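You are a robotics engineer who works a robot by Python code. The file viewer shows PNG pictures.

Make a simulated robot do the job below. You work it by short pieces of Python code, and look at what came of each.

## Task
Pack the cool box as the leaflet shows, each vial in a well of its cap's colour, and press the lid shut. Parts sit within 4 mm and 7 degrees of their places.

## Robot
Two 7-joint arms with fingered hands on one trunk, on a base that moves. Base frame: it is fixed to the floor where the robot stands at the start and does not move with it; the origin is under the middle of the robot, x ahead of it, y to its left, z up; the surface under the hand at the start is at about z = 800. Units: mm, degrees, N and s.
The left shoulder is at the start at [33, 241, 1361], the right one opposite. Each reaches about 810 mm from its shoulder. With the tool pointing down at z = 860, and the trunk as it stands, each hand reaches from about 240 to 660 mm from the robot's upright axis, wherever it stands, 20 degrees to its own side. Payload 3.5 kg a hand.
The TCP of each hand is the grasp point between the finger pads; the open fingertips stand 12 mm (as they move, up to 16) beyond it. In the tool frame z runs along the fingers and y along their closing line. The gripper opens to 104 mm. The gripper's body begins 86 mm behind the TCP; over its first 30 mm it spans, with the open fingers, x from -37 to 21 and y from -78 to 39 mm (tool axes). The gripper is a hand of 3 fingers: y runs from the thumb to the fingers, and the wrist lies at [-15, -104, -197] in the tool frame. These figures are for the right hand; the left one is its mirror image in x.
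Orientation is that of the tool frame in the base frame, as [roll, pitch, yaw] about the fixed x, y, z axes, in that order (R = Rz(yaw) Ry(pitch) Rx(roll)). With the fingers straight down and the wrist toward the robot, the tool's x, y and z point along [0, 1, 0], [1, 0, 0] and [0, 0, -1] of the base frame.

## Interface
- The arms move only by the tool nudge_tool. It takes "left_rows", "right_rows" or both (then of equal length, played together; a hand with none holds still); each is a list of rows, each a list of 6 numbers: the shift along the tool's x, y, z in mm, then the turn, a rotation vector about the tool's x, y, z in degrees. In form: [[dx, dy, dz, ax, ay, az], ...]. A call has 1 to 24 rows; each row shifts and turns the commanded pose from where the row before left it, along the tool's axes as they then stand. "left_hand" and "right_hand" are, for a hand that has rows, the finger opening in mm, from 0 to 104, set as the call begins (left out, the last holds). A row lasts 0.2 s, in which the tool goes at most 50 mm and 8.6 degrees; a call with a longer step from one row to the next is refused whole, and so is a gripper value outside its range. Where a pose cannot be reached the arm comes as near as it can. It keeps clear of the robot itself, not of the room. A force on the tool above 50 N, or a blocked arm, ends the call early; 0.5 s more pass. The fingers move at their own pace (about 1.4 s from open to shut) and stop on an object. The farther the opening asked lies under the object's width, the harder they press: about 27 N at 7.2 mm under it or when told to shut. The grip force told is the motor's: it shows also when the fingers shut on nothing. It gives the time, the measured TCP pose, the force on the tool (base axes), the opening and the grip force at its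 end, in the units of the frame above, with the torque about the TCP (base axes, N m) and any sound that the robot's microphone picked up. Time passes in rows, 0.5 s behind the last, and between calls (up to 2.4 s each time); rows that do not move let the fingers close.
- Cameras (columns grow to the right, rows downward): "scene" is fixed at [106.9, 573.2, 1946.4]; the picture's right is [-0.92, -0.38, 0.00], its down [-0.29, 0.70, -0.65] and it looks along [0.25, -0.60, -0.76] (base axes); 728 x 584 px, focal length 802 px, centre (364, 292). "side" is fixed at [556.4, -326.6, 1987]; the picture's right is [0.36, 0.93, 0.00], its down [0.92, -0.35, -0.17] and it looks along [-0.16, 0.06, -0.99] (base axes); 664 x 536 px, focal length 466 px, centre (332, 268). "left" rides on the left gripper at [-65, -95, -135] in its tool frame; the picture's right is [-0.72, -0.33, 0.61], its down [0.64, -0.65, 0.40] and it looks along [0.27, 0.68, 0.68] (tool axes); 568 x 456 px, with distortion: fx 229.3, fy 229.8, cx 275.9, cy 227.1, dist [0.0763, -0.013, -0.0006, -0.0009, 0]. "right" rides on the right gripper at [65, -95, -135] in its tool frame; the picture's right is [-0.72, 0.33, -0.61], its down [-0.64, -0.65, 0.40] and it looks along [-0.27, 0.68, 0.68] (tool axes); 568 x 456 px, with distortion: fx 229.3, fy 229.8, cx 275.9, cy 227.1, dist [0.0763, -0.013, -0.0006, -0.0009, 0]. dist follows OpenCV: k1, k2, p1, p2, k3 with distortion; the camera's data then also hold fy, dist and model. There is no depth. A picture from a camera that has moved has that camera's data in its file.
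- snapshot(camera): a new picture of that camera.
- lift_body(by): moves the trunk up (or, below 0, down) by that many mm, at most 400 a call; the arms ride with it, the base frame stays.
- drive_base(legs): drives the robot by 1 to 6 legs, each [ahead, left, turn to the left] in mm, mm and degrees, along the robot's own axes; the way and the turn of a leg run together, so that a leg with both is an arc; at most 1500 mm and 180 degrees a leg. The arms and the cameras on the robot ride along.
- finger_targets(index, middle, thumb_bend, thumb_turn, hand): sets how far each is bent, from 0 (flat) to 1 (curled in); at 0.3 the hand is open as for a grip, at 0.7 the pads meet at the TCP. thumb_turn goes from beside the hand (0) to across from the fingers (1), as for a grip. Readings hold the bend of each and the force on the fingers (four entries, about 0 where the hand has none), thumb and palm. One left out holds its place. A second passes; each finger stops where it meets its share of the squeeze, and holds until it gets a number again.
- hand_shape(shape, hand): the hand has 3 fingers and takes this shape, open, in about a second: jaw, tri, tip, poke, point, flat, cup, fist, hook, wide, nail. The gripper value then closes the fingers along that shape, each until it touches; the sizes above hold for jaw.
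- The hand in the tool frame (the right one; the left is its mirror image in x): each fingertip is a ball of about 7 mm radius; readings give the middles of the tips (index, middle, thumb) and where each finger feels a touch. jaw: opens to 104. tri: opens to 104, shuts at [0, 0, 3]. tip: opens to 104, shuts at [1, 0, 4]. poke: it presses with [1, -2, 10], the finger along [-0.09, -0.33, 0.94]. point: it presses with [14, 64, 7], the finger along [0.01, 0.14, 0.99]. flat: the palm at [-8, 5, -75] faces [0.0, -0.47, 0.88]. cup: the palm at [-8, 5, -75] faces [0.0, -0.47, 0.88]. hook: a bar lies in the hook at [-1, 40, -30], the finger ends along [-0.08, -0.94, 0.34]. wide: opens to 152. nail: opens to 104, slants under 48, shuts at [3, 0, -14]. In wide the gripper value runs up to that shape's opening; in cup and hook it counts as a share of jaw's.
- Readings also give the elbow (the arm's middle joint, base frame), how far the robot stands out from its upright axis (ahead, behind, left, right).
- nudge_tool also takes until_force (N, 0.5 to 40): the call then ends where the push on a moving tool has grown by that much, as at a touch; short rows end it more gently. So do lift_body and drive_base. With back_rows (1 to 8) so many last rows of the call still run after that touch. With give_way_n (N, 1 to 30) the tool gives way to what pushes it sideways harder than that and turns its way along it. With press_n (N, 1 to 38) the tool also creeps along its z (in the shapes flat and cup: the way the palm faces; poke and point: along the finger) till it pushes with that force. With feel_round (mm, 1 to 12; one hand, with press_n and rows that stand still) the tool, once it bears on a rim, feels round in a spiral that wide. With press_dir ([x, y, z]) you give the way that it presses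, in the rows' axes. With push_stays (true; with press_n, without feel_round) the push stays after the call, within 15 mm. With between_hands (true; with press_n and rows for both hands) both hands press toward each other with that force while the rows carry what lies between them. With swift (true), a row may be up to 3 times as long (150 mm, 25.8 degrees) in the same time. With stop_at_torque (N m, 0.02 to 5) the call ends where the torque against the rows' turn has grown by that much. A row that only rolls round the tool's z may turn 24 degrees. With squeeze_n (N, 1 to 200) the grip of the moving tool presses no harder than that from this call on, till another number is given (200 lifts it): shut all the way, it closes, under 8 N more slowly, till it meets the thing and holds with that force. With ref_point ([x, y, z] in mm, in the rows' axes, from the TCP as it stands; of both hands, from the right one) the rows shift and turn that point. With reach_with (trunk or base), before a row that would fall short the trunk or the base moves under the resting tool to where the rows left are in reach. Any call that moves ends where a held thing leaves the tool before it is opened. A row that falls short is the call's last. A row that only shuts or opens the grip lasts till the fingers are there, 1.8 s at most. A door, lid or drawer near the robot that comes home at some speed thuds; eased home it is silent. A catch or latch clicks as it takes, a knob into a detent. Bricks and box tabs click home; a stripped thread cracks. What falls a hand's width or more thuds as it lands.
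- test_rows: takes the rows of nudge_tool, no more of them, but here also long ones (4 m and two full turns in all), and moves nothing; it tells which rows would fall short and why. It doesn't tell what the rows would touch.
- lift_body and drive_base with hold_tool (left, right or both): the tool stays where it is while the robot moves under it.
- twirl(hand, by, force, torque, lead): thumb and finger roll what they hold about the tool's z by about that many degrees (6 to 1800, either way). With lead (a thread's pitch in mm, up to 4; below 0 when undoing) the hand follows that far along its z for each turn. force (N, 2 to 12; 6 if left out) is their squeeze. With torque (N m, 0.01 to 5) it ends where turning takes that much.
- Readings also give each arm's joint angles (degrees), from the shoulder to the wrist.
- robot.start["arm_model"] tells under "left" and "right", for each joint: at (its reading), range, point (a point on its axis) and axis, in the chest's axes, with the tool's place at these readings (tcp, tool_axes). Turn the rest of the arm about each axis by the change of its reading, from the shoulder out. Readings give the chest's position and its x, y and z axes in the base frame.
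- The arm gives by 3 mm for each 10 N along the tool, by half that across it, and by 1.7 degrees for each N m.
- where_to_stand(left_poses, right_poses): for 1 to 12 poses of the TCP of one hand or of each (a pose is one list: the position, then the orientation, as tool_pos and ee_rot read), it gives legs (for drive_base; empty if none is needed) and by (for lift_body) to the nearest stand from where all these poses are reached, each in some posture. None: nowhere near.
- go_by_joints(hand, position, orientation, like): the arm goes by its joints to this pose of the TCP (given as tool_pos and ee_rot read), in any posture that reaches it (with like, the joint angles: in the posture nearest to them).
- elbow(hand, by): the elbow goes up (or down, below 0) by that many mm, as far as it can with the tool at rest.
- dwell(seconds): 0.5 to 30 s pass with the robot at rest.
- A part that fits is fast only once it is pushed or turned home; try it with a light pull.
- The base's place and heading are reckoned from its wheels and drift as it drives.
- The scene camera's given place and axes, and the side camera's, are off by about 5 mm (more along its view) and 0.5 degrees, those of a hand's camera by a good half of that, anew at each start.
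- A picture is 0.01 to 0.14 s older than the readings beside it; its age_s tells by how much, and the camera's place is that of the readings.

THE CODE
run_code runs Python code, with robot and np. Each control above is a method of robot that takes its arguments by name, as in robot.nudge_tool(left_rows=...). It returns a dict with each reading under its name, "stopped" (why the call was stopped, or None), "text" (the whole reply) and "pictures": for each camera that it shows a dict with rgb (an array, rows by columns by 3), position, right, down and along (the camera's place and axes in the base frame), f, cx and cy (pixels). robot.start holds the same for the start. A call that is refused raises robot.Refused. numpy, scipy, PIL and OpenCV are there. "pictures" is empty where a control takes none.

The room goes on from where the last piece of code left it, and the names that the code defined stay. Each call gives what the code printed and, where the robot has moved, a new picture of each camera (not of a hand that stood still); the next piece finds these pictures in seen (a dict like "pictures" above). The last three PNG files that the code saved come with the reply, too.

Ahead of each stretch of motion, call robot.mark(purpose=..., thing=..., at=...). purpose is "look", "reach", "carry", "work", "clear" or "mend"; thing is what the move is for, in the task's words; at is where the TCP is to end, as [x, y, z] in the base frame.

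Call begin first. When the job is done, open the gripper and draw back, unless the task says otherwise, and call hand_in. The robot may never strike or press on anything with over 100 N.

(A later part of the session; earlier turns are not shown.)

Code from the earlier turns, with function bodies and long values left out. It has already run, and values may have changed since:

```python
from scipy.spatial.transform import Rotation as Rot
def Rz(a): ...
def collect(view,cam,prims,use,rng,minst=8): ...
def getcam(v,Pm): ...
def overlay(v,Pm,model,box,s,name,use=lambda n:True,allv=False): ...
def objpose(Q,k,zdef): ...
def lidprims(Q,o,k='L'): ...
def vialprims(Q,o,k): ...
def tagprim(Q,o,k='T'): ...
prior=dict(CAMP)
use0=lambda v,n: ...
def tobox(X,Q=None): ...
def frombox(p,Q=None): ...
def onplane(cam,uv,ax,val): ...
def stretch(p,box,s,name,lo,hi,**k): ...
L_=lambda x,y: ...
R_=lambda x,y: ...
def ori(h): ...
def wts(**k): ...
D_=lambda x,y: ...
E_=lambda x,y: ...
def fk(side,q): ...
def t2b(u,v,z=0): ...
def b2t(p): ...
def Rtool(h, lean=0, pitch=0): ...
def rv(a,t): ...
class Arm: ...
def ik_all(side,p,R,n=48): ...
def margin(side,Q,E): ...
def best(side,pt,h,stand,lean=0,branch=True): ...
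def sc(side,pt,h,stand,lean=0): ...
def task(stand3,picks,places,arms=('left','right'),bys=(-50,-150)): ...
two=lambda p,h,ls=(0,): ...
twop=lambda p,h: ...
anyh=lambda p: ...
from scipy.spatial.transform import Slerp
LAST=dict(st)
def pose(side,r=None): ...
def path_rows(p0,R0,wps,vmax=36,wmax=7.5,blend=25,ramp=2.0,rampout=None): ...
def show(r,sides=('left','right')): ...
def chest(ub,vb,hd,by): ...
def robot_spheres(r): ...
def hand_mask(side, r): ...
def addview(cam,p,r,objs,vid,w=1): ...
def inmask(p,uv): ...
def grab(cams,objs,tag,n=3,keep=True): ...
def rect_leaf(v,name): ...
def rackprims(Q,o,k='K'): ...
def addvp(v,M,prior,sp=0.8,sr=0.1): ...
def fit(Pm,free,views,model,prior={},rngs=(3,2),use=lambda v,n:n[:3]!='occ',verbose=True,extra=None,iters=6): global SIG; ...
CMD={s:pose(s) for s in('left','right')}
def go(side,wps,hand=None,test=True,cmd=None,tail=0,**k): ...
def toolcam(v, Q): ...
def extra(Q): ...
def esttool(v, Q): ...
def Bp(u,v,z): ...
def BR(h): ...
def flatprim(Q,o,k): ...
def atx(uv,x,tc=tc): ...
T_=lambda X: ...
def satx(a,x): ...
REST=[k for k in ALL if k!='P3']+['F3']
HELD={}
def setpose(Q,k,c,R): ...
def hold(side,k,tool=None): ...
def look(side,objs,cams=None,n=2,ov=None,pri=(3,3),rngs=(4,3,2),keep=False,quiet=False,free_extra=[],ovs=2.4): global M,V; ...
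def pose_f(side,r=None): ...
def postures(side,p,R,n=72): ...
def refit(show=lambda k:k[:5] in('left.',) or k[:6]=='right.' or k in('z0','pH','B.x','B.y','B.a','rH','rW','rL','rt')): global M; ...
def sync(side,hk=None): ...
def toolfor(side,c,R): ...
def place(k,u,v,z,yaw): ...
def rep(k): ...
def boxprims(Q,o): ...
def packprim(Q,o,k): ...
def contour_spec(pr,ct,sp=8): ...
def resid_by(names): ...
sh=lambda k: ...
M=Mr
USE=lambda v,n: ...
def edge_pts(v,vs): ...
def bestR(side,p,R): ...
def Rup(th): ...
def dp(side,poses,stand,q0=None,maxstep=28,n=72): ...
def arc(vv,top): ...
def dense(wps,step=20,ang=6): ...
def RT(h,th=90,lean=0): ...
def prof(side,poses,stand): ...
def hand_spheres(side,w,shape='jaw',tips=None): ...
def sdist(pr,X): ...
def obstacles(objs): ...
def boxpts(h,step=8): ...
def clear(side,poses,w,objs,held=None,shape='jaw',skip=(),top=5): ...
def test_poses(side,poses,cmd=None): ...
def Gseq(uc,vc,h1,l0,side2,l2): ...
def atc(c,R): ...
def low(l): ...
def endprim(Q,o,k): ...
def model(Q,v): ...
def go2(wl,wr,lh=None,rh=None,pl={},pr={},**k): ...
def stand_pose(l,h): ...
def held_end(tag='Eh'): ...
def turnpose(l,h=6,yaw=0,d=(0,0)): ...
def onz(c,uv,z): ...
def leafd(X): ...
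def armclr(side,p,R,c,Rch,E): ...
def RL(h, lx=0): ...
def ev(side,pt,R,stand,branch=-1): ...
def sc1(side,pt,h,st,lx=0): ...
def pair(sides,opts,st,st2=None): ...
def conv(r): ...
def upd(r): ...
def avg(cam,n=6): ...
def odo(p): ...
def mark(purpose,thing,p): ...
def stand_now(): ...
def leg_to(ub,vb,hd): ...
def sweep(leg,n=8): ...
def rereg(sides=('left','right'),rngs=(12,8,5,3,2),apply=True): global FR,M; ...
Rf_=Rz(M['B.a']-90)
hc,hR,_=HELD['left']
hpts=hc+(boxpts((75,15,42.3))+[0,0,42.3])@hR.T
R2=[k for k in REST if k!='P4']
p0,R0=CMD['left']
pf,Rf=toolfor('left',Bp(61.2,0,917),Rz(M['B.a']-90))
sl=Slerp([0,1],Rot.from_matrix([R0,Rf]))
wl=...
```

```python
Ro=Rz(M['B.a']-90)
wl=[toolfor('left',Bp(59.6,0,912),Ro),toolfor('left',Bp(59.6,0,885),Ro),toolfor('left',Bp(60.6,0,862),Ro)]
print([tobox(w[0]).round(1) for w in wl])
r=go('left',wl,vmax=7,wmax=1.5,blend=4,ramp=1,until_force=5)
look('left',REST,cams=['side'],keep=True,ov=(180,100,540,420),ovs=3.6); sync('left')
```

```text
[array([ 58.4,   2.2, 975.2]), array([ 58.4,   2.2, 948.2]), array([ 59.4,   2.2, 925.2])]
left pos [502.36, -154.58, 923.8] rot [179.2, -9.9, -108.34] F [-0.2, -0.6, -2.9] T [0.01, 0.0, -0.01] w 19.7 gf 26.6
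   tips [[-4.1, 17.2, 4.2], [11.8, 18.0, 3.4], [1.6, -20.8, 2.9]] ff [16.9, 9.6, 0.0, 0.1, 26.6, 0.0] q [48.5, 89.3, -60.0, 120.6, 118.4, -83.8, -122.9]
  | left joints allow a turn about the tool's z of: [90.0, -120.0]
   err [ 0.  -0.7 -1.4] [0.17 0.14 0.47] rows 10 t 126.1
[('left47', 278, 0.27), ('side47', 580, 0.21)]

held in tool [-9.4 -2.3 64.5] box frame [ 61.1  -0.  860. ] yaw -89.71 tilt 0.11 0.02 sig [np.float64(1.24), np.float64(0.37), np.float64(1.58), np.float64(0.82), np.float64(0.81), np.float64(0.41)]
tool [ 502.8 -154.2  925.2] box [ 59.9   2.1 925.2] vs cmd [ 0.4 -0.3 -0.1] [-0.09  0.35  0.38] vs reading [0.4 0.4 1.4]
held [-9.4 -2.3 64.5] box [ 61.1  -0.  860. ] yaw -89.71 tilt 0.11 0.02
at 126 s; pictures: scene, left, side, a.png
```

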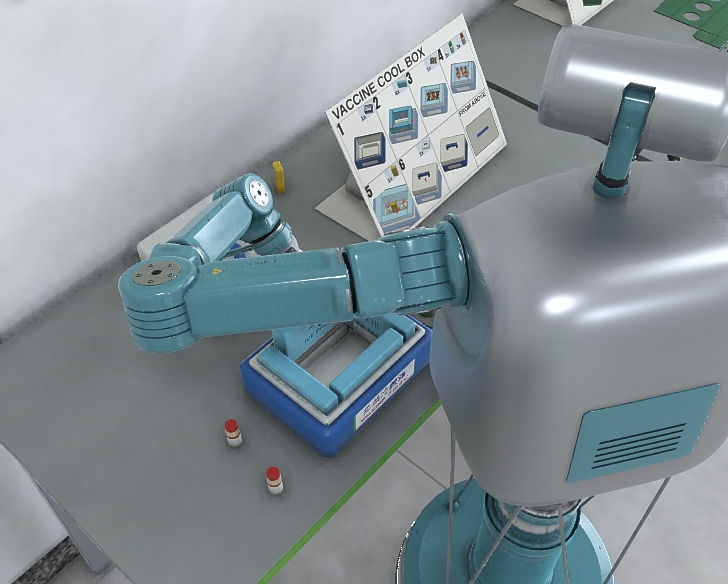

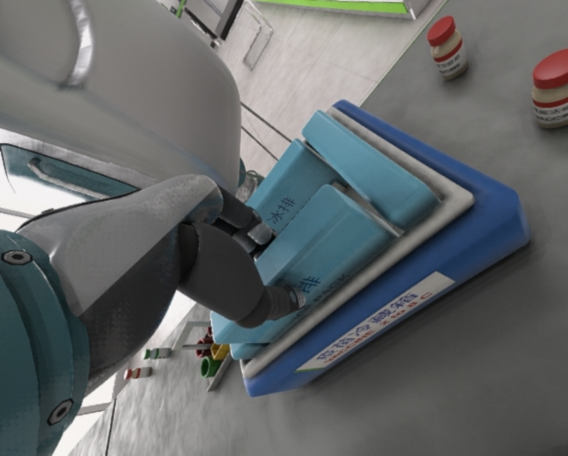

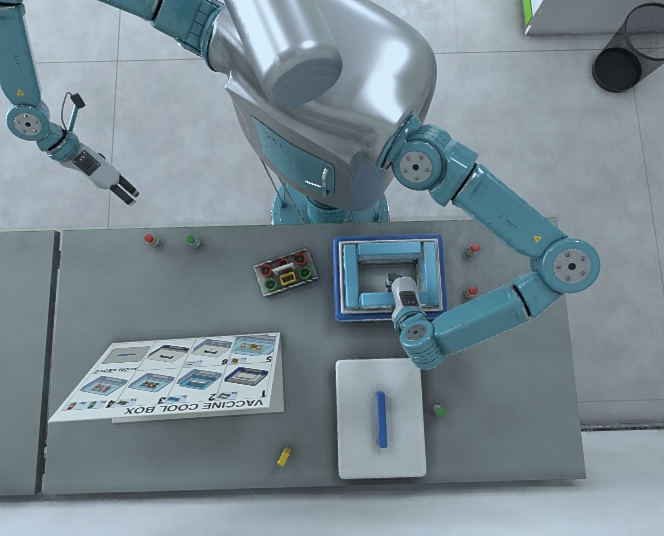

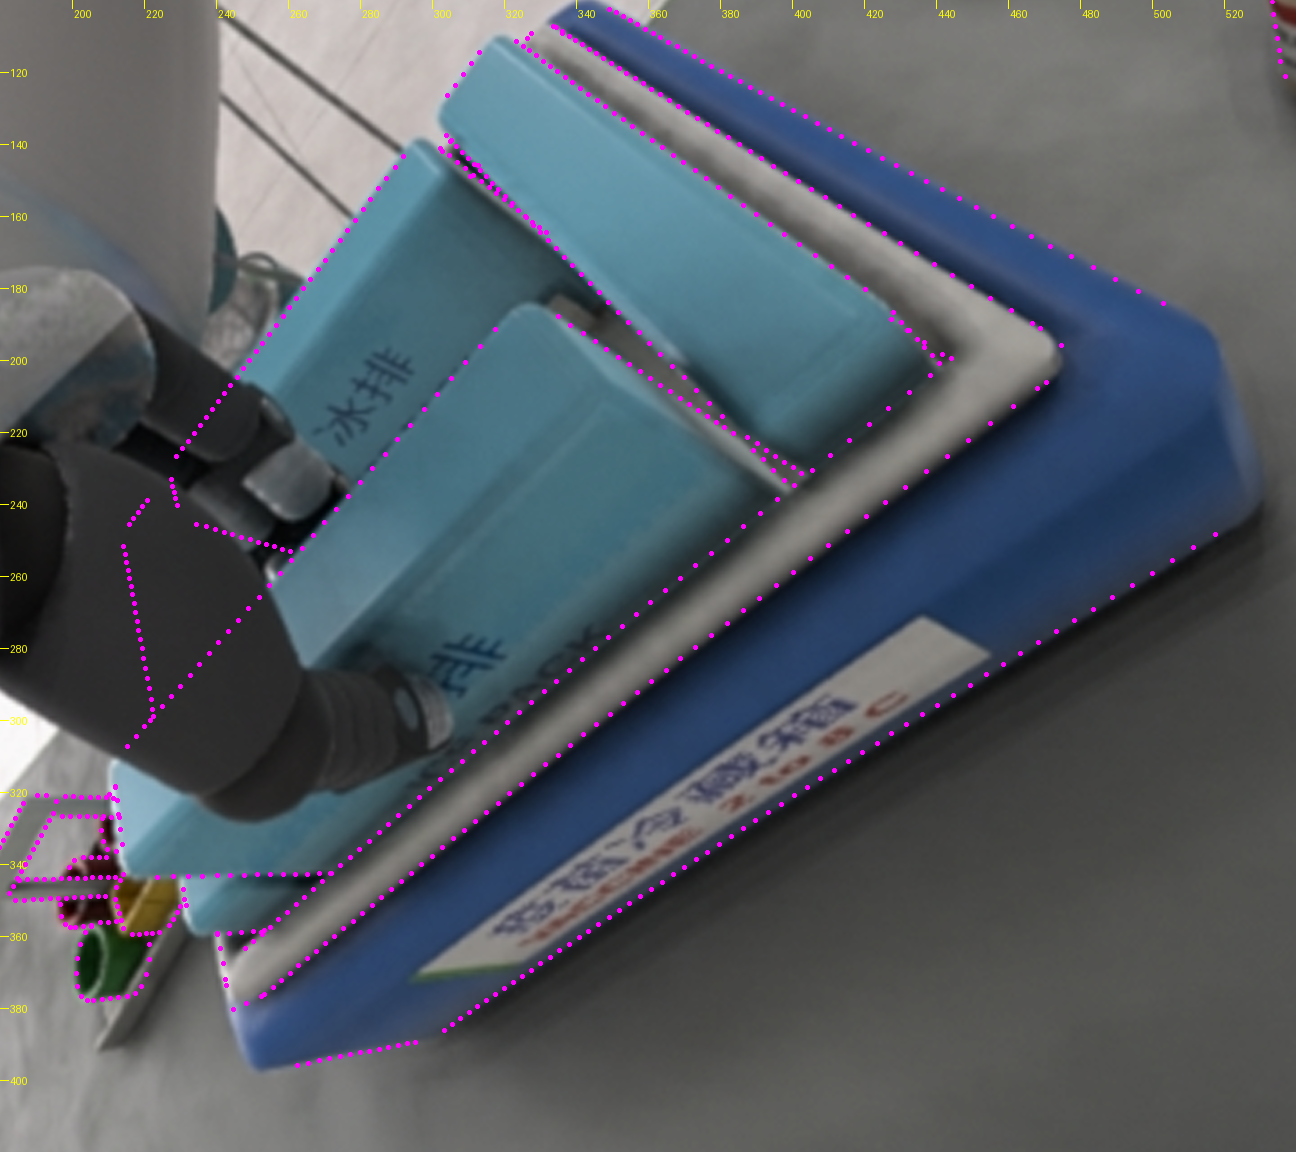

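```python
p0,R0=CMD['left']; pf=np.array([p0[0],p0[1],902.6])
r=go('left',[(pf,R0)],vmax=6,ramp=1,until_force=5,tail=0)
look('left',REST,cams=['side'],ov=(180,100,540,420),ovs=3.6,pri=(1.5,1)); print(LAST['left_wrist_force'])
```

```text
left pos [504.96, -152.97, 902.0] rot [179.2, -9.9, -108.34] F [-0.1, 0.8, -4.3] T [-0.04, 0.0, -0.02] w 19.7 gf 26.8
   tips [[-4.1, 17.2, 4.2], [11.8, 18.0, 3.4], [1.6, -20.8, 2.9]] ff [16.7, 9.8, 0.0, 0.0, 26.4, 0.0] q [46.4, 87.7, -61.5, 118.8, 116.1, -81.6, -124.6]
  | left joints allow a turn about the tool's z of: [90.0, -120.0]
   err [ 2.2  1.2 -0.6] [ 0.26 -0.21  0.09] rows 5 t 127.5
[('left48', 265, 0.3), ('side48', 574, 0.21)]

held in tool [-9.7 -2.9 64.6] box frame [6.270e+01 5.000e-01 8.378e+02] yaw -89.87 tilt 0.68 0.26 sig [np.float64(0.98), np.float64(0.38), np.float64(1.04), np.float64(0.55), np.float64(0.75), np.float64(0.42)]
tool [ 503.7 -154.1  903.1] box [ 60.7   2.4 903.1] vs cmd [0.9 0.  0.5] [-0.03 -0.14 -0.04] vs reading [-1.3 -1.2  1.1]
[-0.1, 0.8, -4.3]
at 128 s; pictures: scene, left, side, a.png
```

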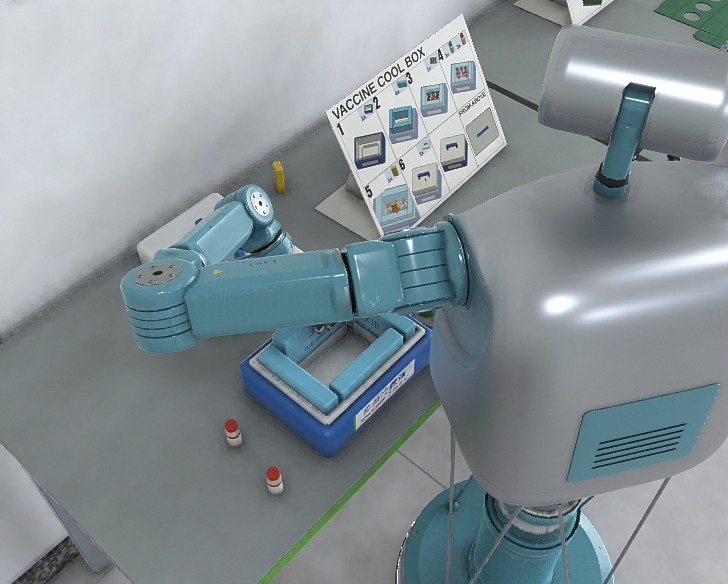

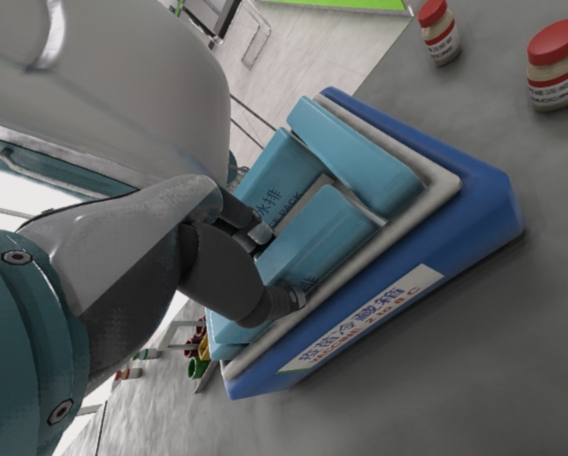

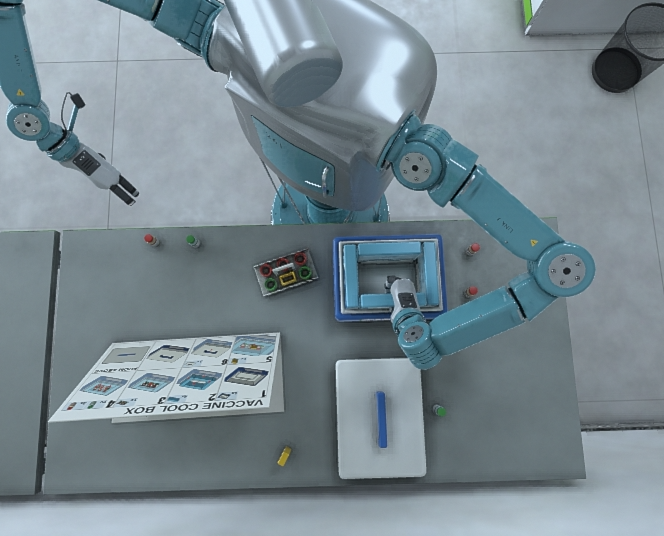

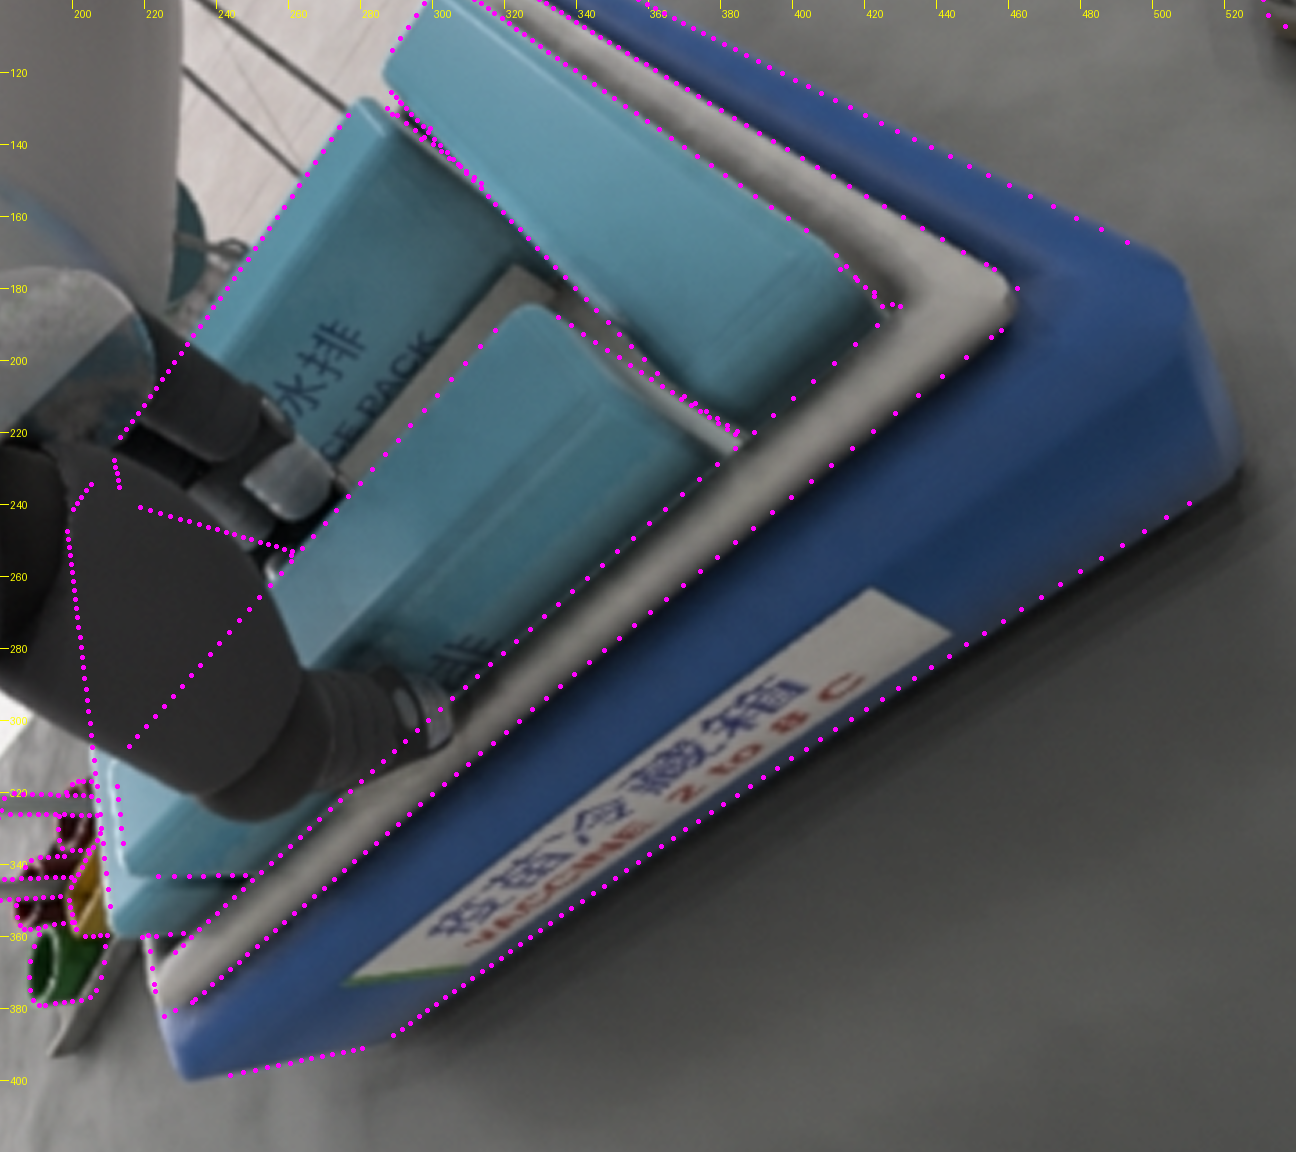

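```python
r=go('left',[CMD['left']],hand=0,squeeze_n=1,tail=5,test=False)
del HELD['left']
fr=place('PF',61.2,0.3,822.2,-90); REST.append('PF')
look('left',REST,cams=['side'],ov=(180,100,540,420),ovs=3.6,free_extra=fr,rngs=(6,4,2)); rep('PF')
```

```text
left pos [503.85, -151.17, 903.0] rot [179.2, -9.9, -108.34] F [-1.3, -0.2, -2.3] T [0.0, 0.0, 0.01] w 24.8 gf 1.4
   tips [[-6.2, 17.6, 3.8], [10.6, 17.9, 4.6], [1.4, -23.5, 2.5]] ff [1.6, 1.6, 0.0, 0.1, 2.3, 0.0] q [46.5, 87.8, -61.4, 118.9, 116.2, -81.6, -124.6]
  | left joints allow a turn about the tool's z of: [90.0, -120.0]
   err [1.1 3.  0.4] [ 0.26 -0.21  0.09] rows 6 t 129.2
[('left49', 261, 0.25), ('side49', 573, 0.21)]
PF.x 511.68±2.10; PF.y -155.34±0.71; PF.z 829.84±2.24; PF.a -112.61±0.97; PF.rx 1.32±1.64; PF.ry 2.01±0.78
tool [ 503.8 -154.2  903.8] box [ 60.8   2.4 903.8] vs cmd [1.  0.  1.2] [-0.02 -0.17 -0.01] vs reading [-0.1 -3.   0.8]
PF box [ 68.7   3.9 829.8] yaw -93.56 tilt 1.32 2.01
at 129 s; pictures: scene, left, side, a.png
```

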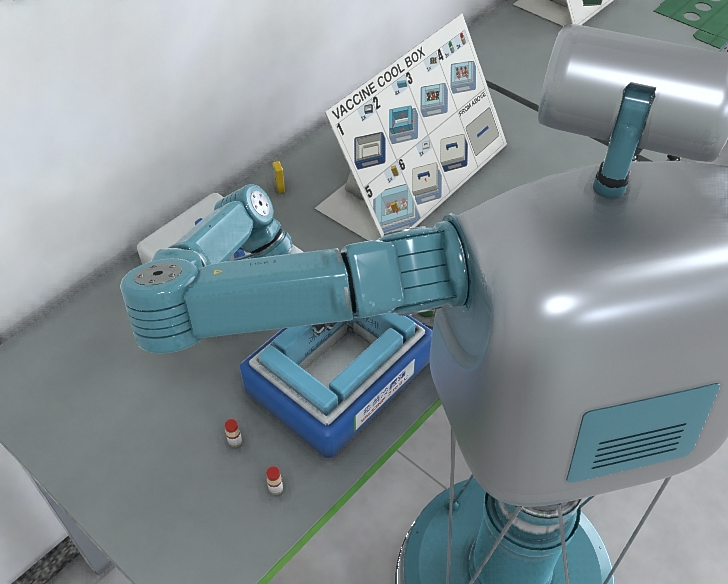

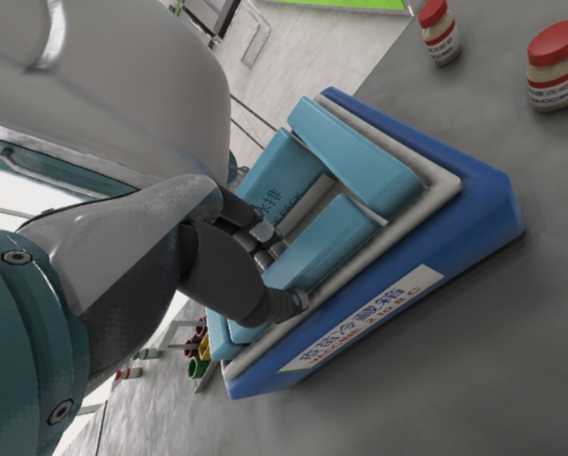

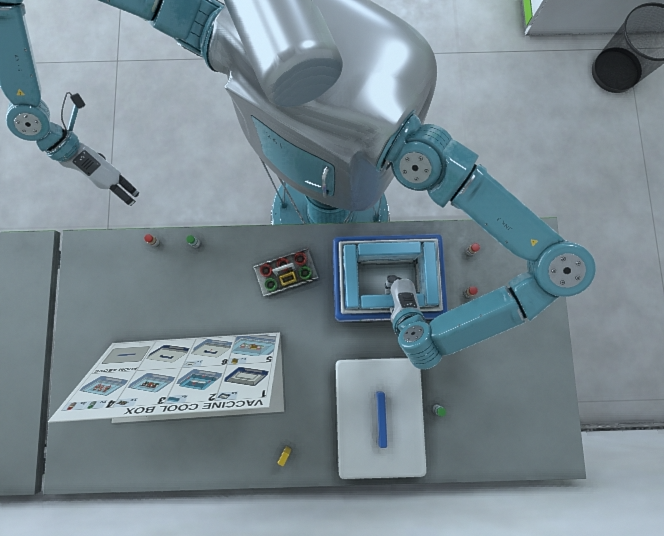

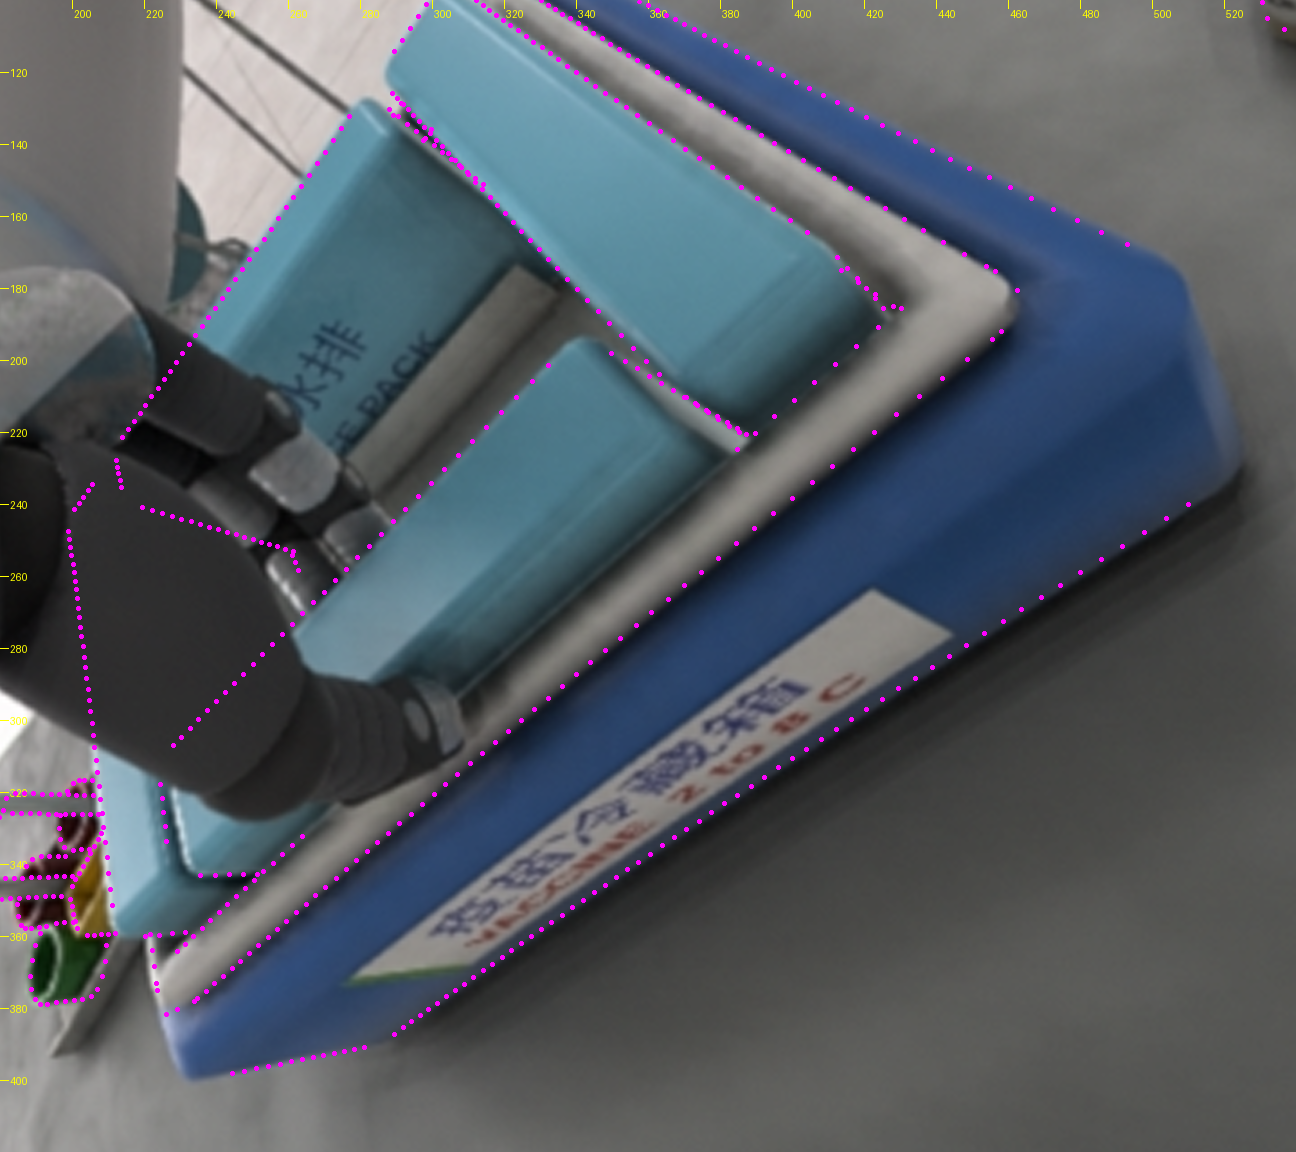

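```python
p0,R0=CMD['left']
mark('clear','fourth ice pack',p0+[0,0,60])
r=go('left',[CMD['left']],hand=44,squeeze_n=200,tail=2,test=False)
fr=place('PF',61.2,0.3,822.2,-90)
look('left',REST,cams=['side','scene'],ov=(180,100,540,420),ovs=3.6,free_extra=fr,rngs=(4,3,2)); rep('PF')
```

```text
left pos [502.76, -153.28, 901.5] rot [179.2, -9.9, -108.24] F [0.0, 0.3, -0.6] T [0.0, -0.01, -0.01] w 42.8 gf 0.0
   tips [[-6.4, 30.6, 3.9], [11.1, 30.4, 4.6], [-0.2, -29.4, 3.6]] ff [0.1, 0.0, 0.0, 0.0, 0.0, 0.1] q [46.4, 87.8, -61.5, 118.9, 116.1, -81.5, -124.6]
  | left joints allow a turn about the tool's z of: [90.0, -120.0]
   err [-0.   0.9 -1.1] [ 0.26 -0.21  0.19] rows 3 t 131.0
[('left50', 266, 0.27), ('side50', 580, 0.23), ('scene50', 196, 0.12)]
PF.x 507.03±2.71; PF.y -155.67±0.77; PF.z 825.31±1.64; PF.a -110.29±1.08; PF.rx 1.70±1.76; PF.ry 0.68±0.99
tool [ 503.6 -154.1  903.2] box [ 60.7   2.4 903.2] vs cmd [0.8 0.  0.6] [ 0.   -0.18  0.  ] vs reading [ 0.8 -0.9  1.7]
PF box [ 64.4   2.1 825.3] yaw -91.24 tilt 1.70 0.68
at 131 s; pictures: scene, left, side, a.png
```

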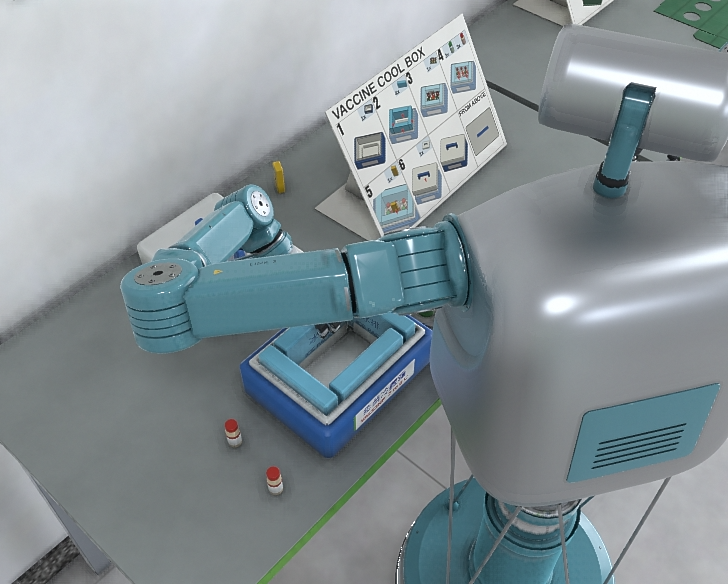

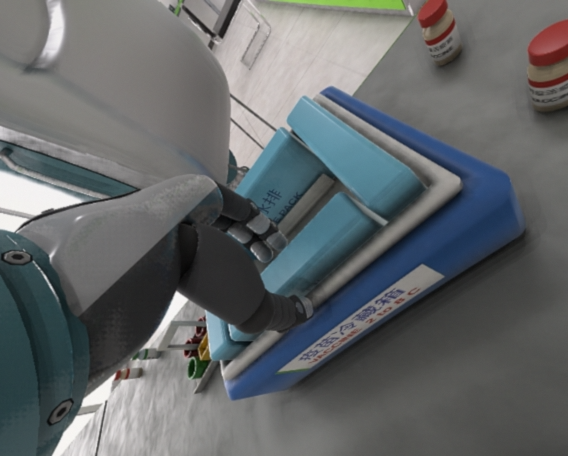

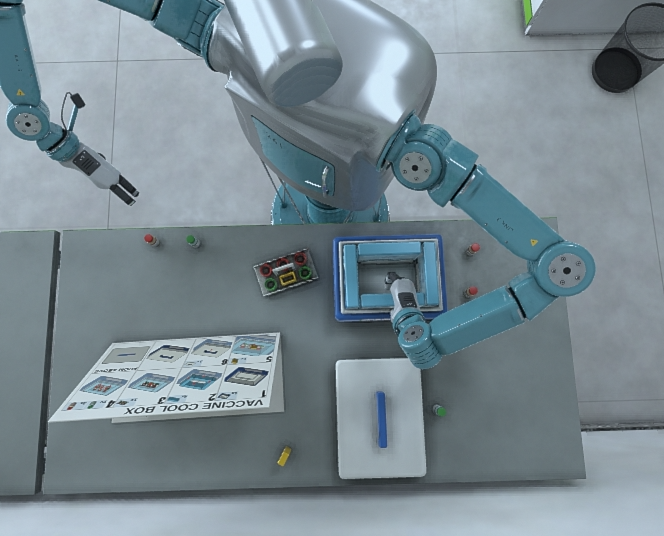

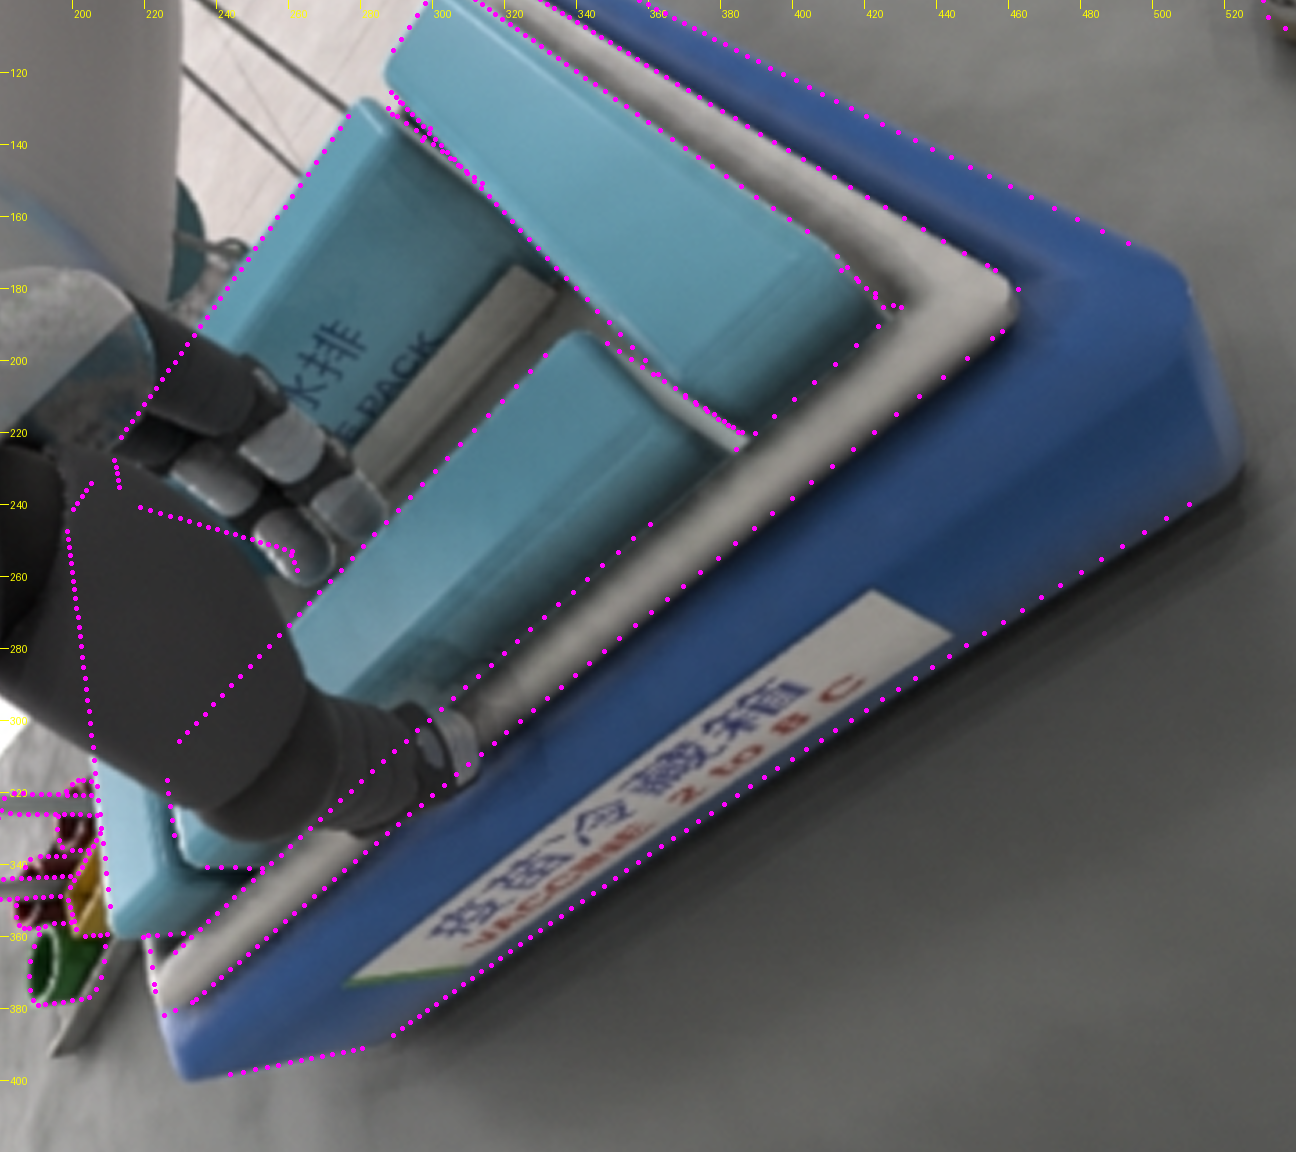

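```python
fr=place('PF',61.4,0.5,822.2,-90); sync('left'); p0,R0=CMD['left']
cg=np.array([M['g1.x'],M['g1.y'],M['z0']]); Rg=RL(-45,12); sl=Slerp([0,1],Rot.from_matrix([R0,Rg]))
ph=cg+[0,0,125]
wl=[(p0+[0,0,45],R0),((p0+ph)/2*[1,1,0]+[0,0,965],sl(0.55).as_matrix()),(ph,Rg)]
clear('left',dense([CMD['left']]+wl,8),44,REST); print(prof('left',dense([CMD['left']]+wl+[(cg+[0,0,52],Rg)],15),None))
mark('reach','green vial',cg+[0,0,52])
r=go('left',wl,vmax=34,wmax=8.2)
r=upd(robot.hand_shape(shape='tip',hand='left')); show(r,['left']); print(r['left_bend'])
look('left',REST,cams=['side','scene'],keep=True,ov=True,free_extra=fr+['g1.x','g1.y']); rep('PF')
```

```text
clear: Bx1/thumb 2.5@0, PF/thumb 5.6@0, PF/middle 7.6@0, PF/index 7.8@0, wallx1/thumb 8.3@0 of 44
(22, [25.0, 22.0, 24.0, 22.0, 25.0, 22.0, 24.0, 25.0, 33.0, 41.0, 45.0])
left pos [785.99, -138.21, 923.8] rot [180.0, 12.0, 25.96] F [-0.3, 0.1, 1.0] T [-0.02, 0.01, 0.01] w 42.8 gf 0.1
   tips [[-6.4, 30.6, 3.9], [11.1, 30.4, 4.6], [-0.2, -29.4, 3.6]] ff [0.0, 0.0, 0.0, 0.0, 0.1, 0.0] q [46.2, 92.8, -61.6, 74.6, 136.1, -46.1, -46.7]
  | left joints allow a turn about the tool's z of: [40.0, -20.0]
   err [ 0.7  1.3 -1.3] [-0.   -0.    0.16] rows 20 t 135.5
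left pos [785.69, -138.31, 923.9] rot [-180.0, 11.9, 25.86] F [0.5, 0.3, -0.1] T [0.0, 0.0, -0.01] w 94.8 gf 0.0
   tips [[-0.5, 55.2, 3.7], [9.1, -3.1, -43.1], [-0.1, -58.5, 1.8]] ff [0.0, 0.1, 0.0, 0.0, 0.0, 0.0] q [46.2, 92.8, -61.7, 74.7, 136.1, -46.1, -46.8]
[0.32, 0.9, 0.34, 0.98]
[('left51', 178, 0.1), ('side51', 688, 0.21), ('scene51', 228, 0.11)]
PF.x 504.62±1.91; PF.y -156.70±3.14; PF.z 846.00±10.19; PF.a -109.20±0.54; PF.rx -0.28±1.51; PF.ry -0.14±1.79; g1.x 785.28±0.31; g1.y -139.83±0.27
tool [ 785.3 -138.3  923.2] box [321.8 109.3 923.2] vs cmd [ 0.   1.2 -2. ] [-0.03 -0.22 -0.21] vs reading [-0.4 -0.  -0.7]
PF box [6.25e+01 3.00e-01 8.46e+02] yaw -90.15 tilt -0.28 -0.14
at 137 s; pictures: scene, left, side, a.png
```

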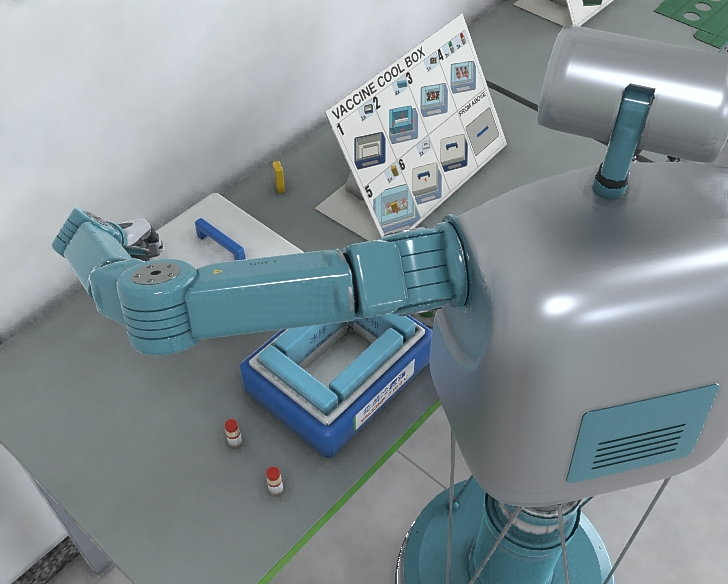

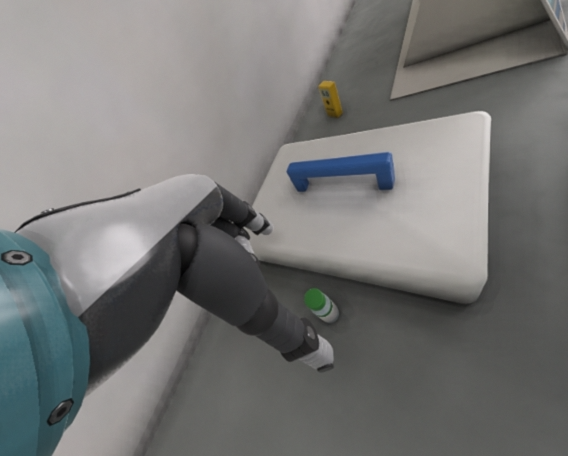

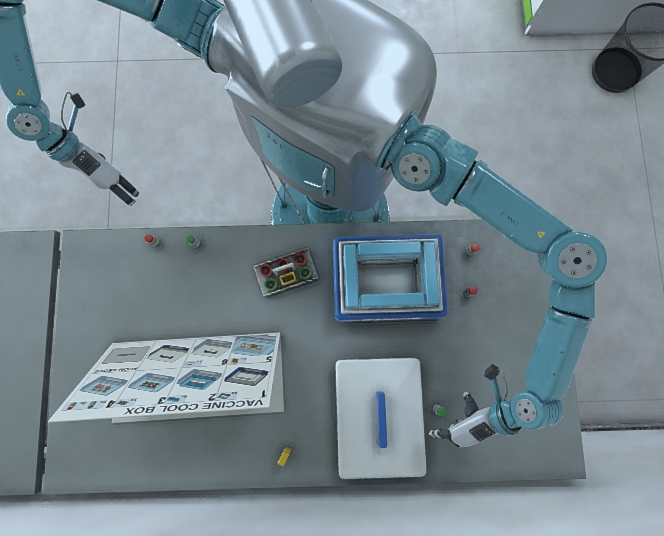

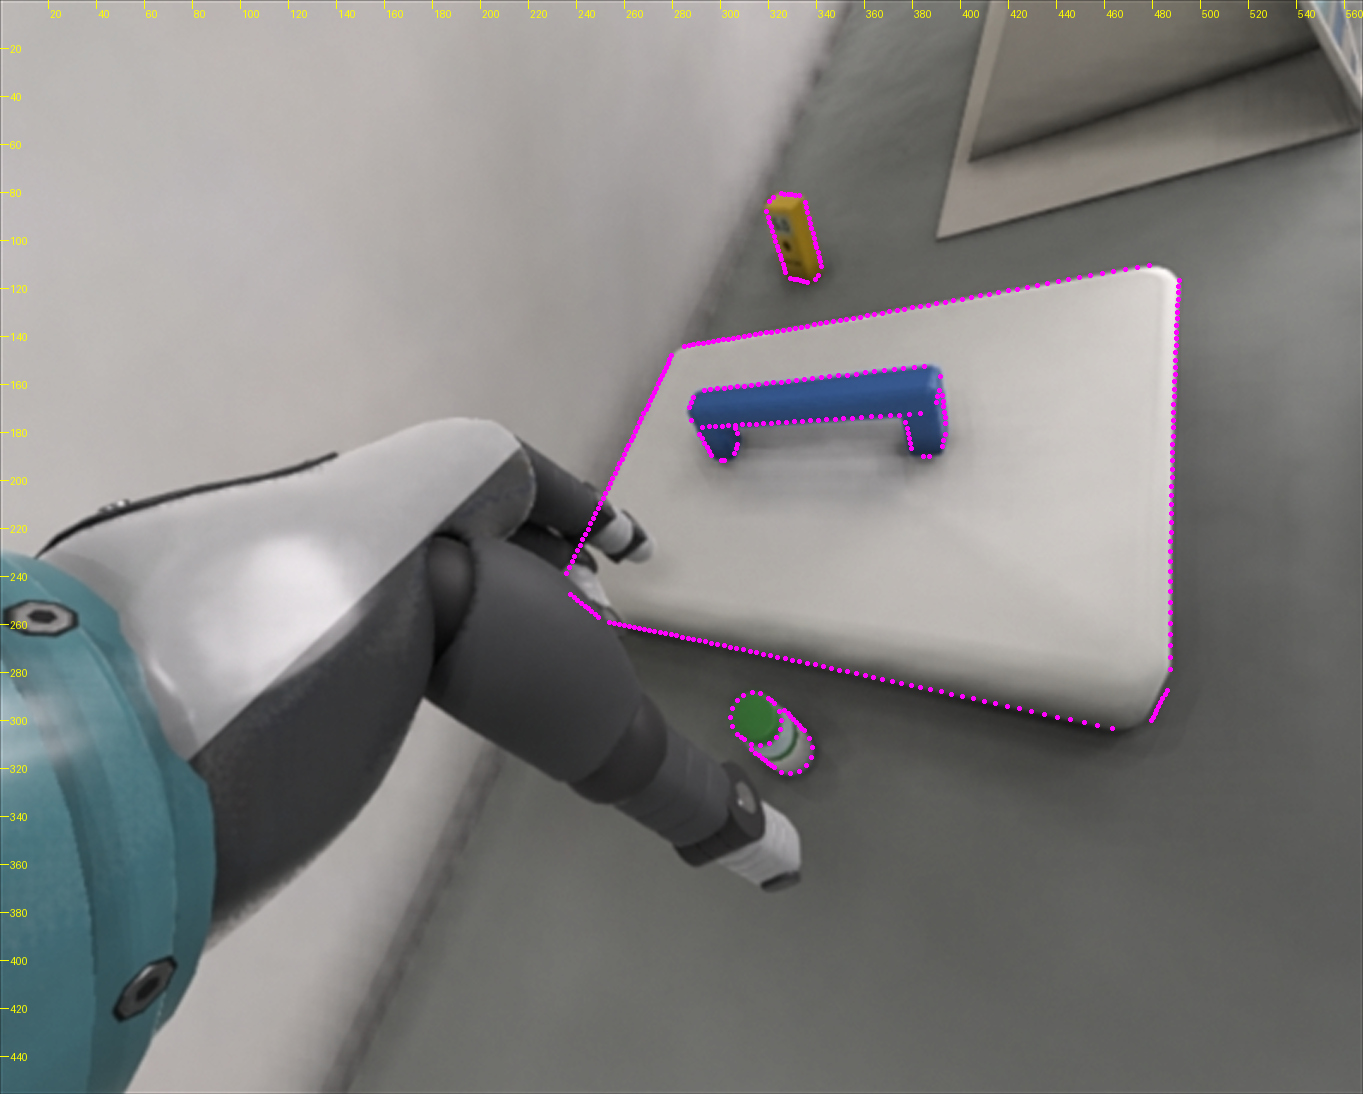

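```python
fr=place('PF',61.4,0.5,822.2,-90)
for a in fr: prior[a]=(M[a],2.) 
_hs=hand_spheres
def hand_spheres(side,w,shape='jaw',tips=None):
    C,rad,nm=_hs(side,w,shape)
    if shape=='tip':
        sg=1 if side=='right' else -1; C=C.copy(); ix=np.array([n=='index' for n in nm]); C[ix,0]-=sg*5.5*np.clip((C[ix,2]+72)/76,0,1)
        E_=[];P=[(-9,-3,-43),(-10,16,-35),(-12,40,-42),(-14,20,-76)]
        for a,b in zip(P[:-1],P[1:]): E_+=[np.array(a)+(np.array(b)-np.array(a))*t for t in np.linspace(0,1,5)]
        C=np.vstack([C,np.array(E_)*[sg,1,1]]); rad=np.concatenate([rad,np.full(len(E_),8.)]); nm=nm+['middle']*len(E_)
    return C,rad,nm
refit(show=lambda k:k.split('.')[0] in('PF','g1','T','L','vH','cH','cR')); sync('left')
cg=np.array([M['g1.x'],M['g1.y'],M['z0']]); pg=cg+[0,0,49.7]-Rg@[0,0,3.5]
wl=[(pg+[0,0,35],Rg),(pg,Rg)]
clear('left',dense([CMD['left']]+wl,8),32,REST,shape='tip')
r=go('left',wl,hand=32,vmax=13,ramp=2,rampout=2,tail=1)
look('left',REST,cams=['side'],keep=True,ov=(200,180,400,360),ovs=6,free_extra=['g1.x','g1.y']); sync('left')
cg=np.array([M['g1.x'],M['g1.y'],M['z0']]); print('cap in tool',(CMD['left'][1].T@(cg+[0,0,49.7]-CMD['left'][0])).round(1))
```

```text
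[('scene0', 666, 0.12), ('side0', 770, 0.15), ('left0', 380, 0.11), ('right0', 438, 0.14), ('left1', 288, 0.14), ('right1', 287, 0.14), ('scene1', 574, 0.11), ('right2', 185, 0.12), ('right3', 383, 0.15), ('side3', 720, 0.16), ('left4', 106, 0.12), ('left15', 405, 0.11), ('side15', 689, 0.16), ('left19', 139, 0.2), ('scene19', 501, 0.13), ('side19', 654, 0.16), ('left20', 468, 0.15), ('side20', 607, 0.16), ('scene20', 412, 0.13), ('right23', 159, 0.26), ('left24', 402, 0.19), ('right27', 286, 0.12), ('right29', 287, 0.17), ('right30', 58, 0.24), ('right31', 69, 0.3), ('right35', 270, 0.13), ('side35', 561, 0.17), ('scene35', 561, 0.14), ('right38', 366, 0.17), ('left41', 254, 0.17), ('right42', 411, 0.21), ('left43', 249, 0.17), ('left44', 63, 0.05), ('left46', 322, 0.2), ('left47', 275, 0.25), ('left51', 178, 0.12)]
L.x 746.99±0.33; L.y -278.32±0.30; L.a 70.78±0.05; vH 53.94±0.16; cR 9.66±0.04; cH 8.12±0.24; T.x 750.56±0.48; T.y -520.89±0.49; T.a -49.96±0.63; g1.x 785.44±0.36; g1.y -139.45±0.33; PF.x 503.69±2.00; PF.y -156.19±2.00; PF.z 822.20±2.00; PF.a -109.05±2.00; PF.rx 0.00±2.00; PF.ry 0.00±2.00
clear: g1cap/thumb 5.8@10, g1cap/index 6.4@10, g1body/thumb 10.3@10, g1body/index 12.0@10, Lbody/index 18.3@10 of 11
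left pos [783.99, -138.32, 856.6] rot [-179.7, 11.8, 25.86] F [-0.5, 0.1, -0.5] T [0.01, 0.01, 0.0] w 31.8 gf 0.1
   tips [[0.0, 22.8, 3.8], [9.1, -4.2, -46.9], [-0.8, -24.2, 3.2]] ff [0.0, 0.1, 0.1, 0.0, 0.1, 0.0] q [41.7, 85.9, -64.7, 67.9, 141.9, -41.4, -55.9]
  | left joints allow a turn about the tool's z of: [30.0, -10.0]
   err [-2.1  0.8  3.5] [ 0.35 -0.05 -0.  ] rows 9 t 141.5
[('left52', 157, 0.15), ('side52', 650, 0.22)]
g1.x 785.37±0.35; g1.y -139.17±0.33
tool [ 784.5 -138.7  854.6] box [321.1 108.6 854.6] vs cmd [-1.6  0.4  1.4] [ 0.26  0.03 -0.19] vs reading [ 0.5 -0.4 -2. ]
cap in tool [1.5 0.8 4.6]
at 142 s; pictures: scene, left, side, a.png
```

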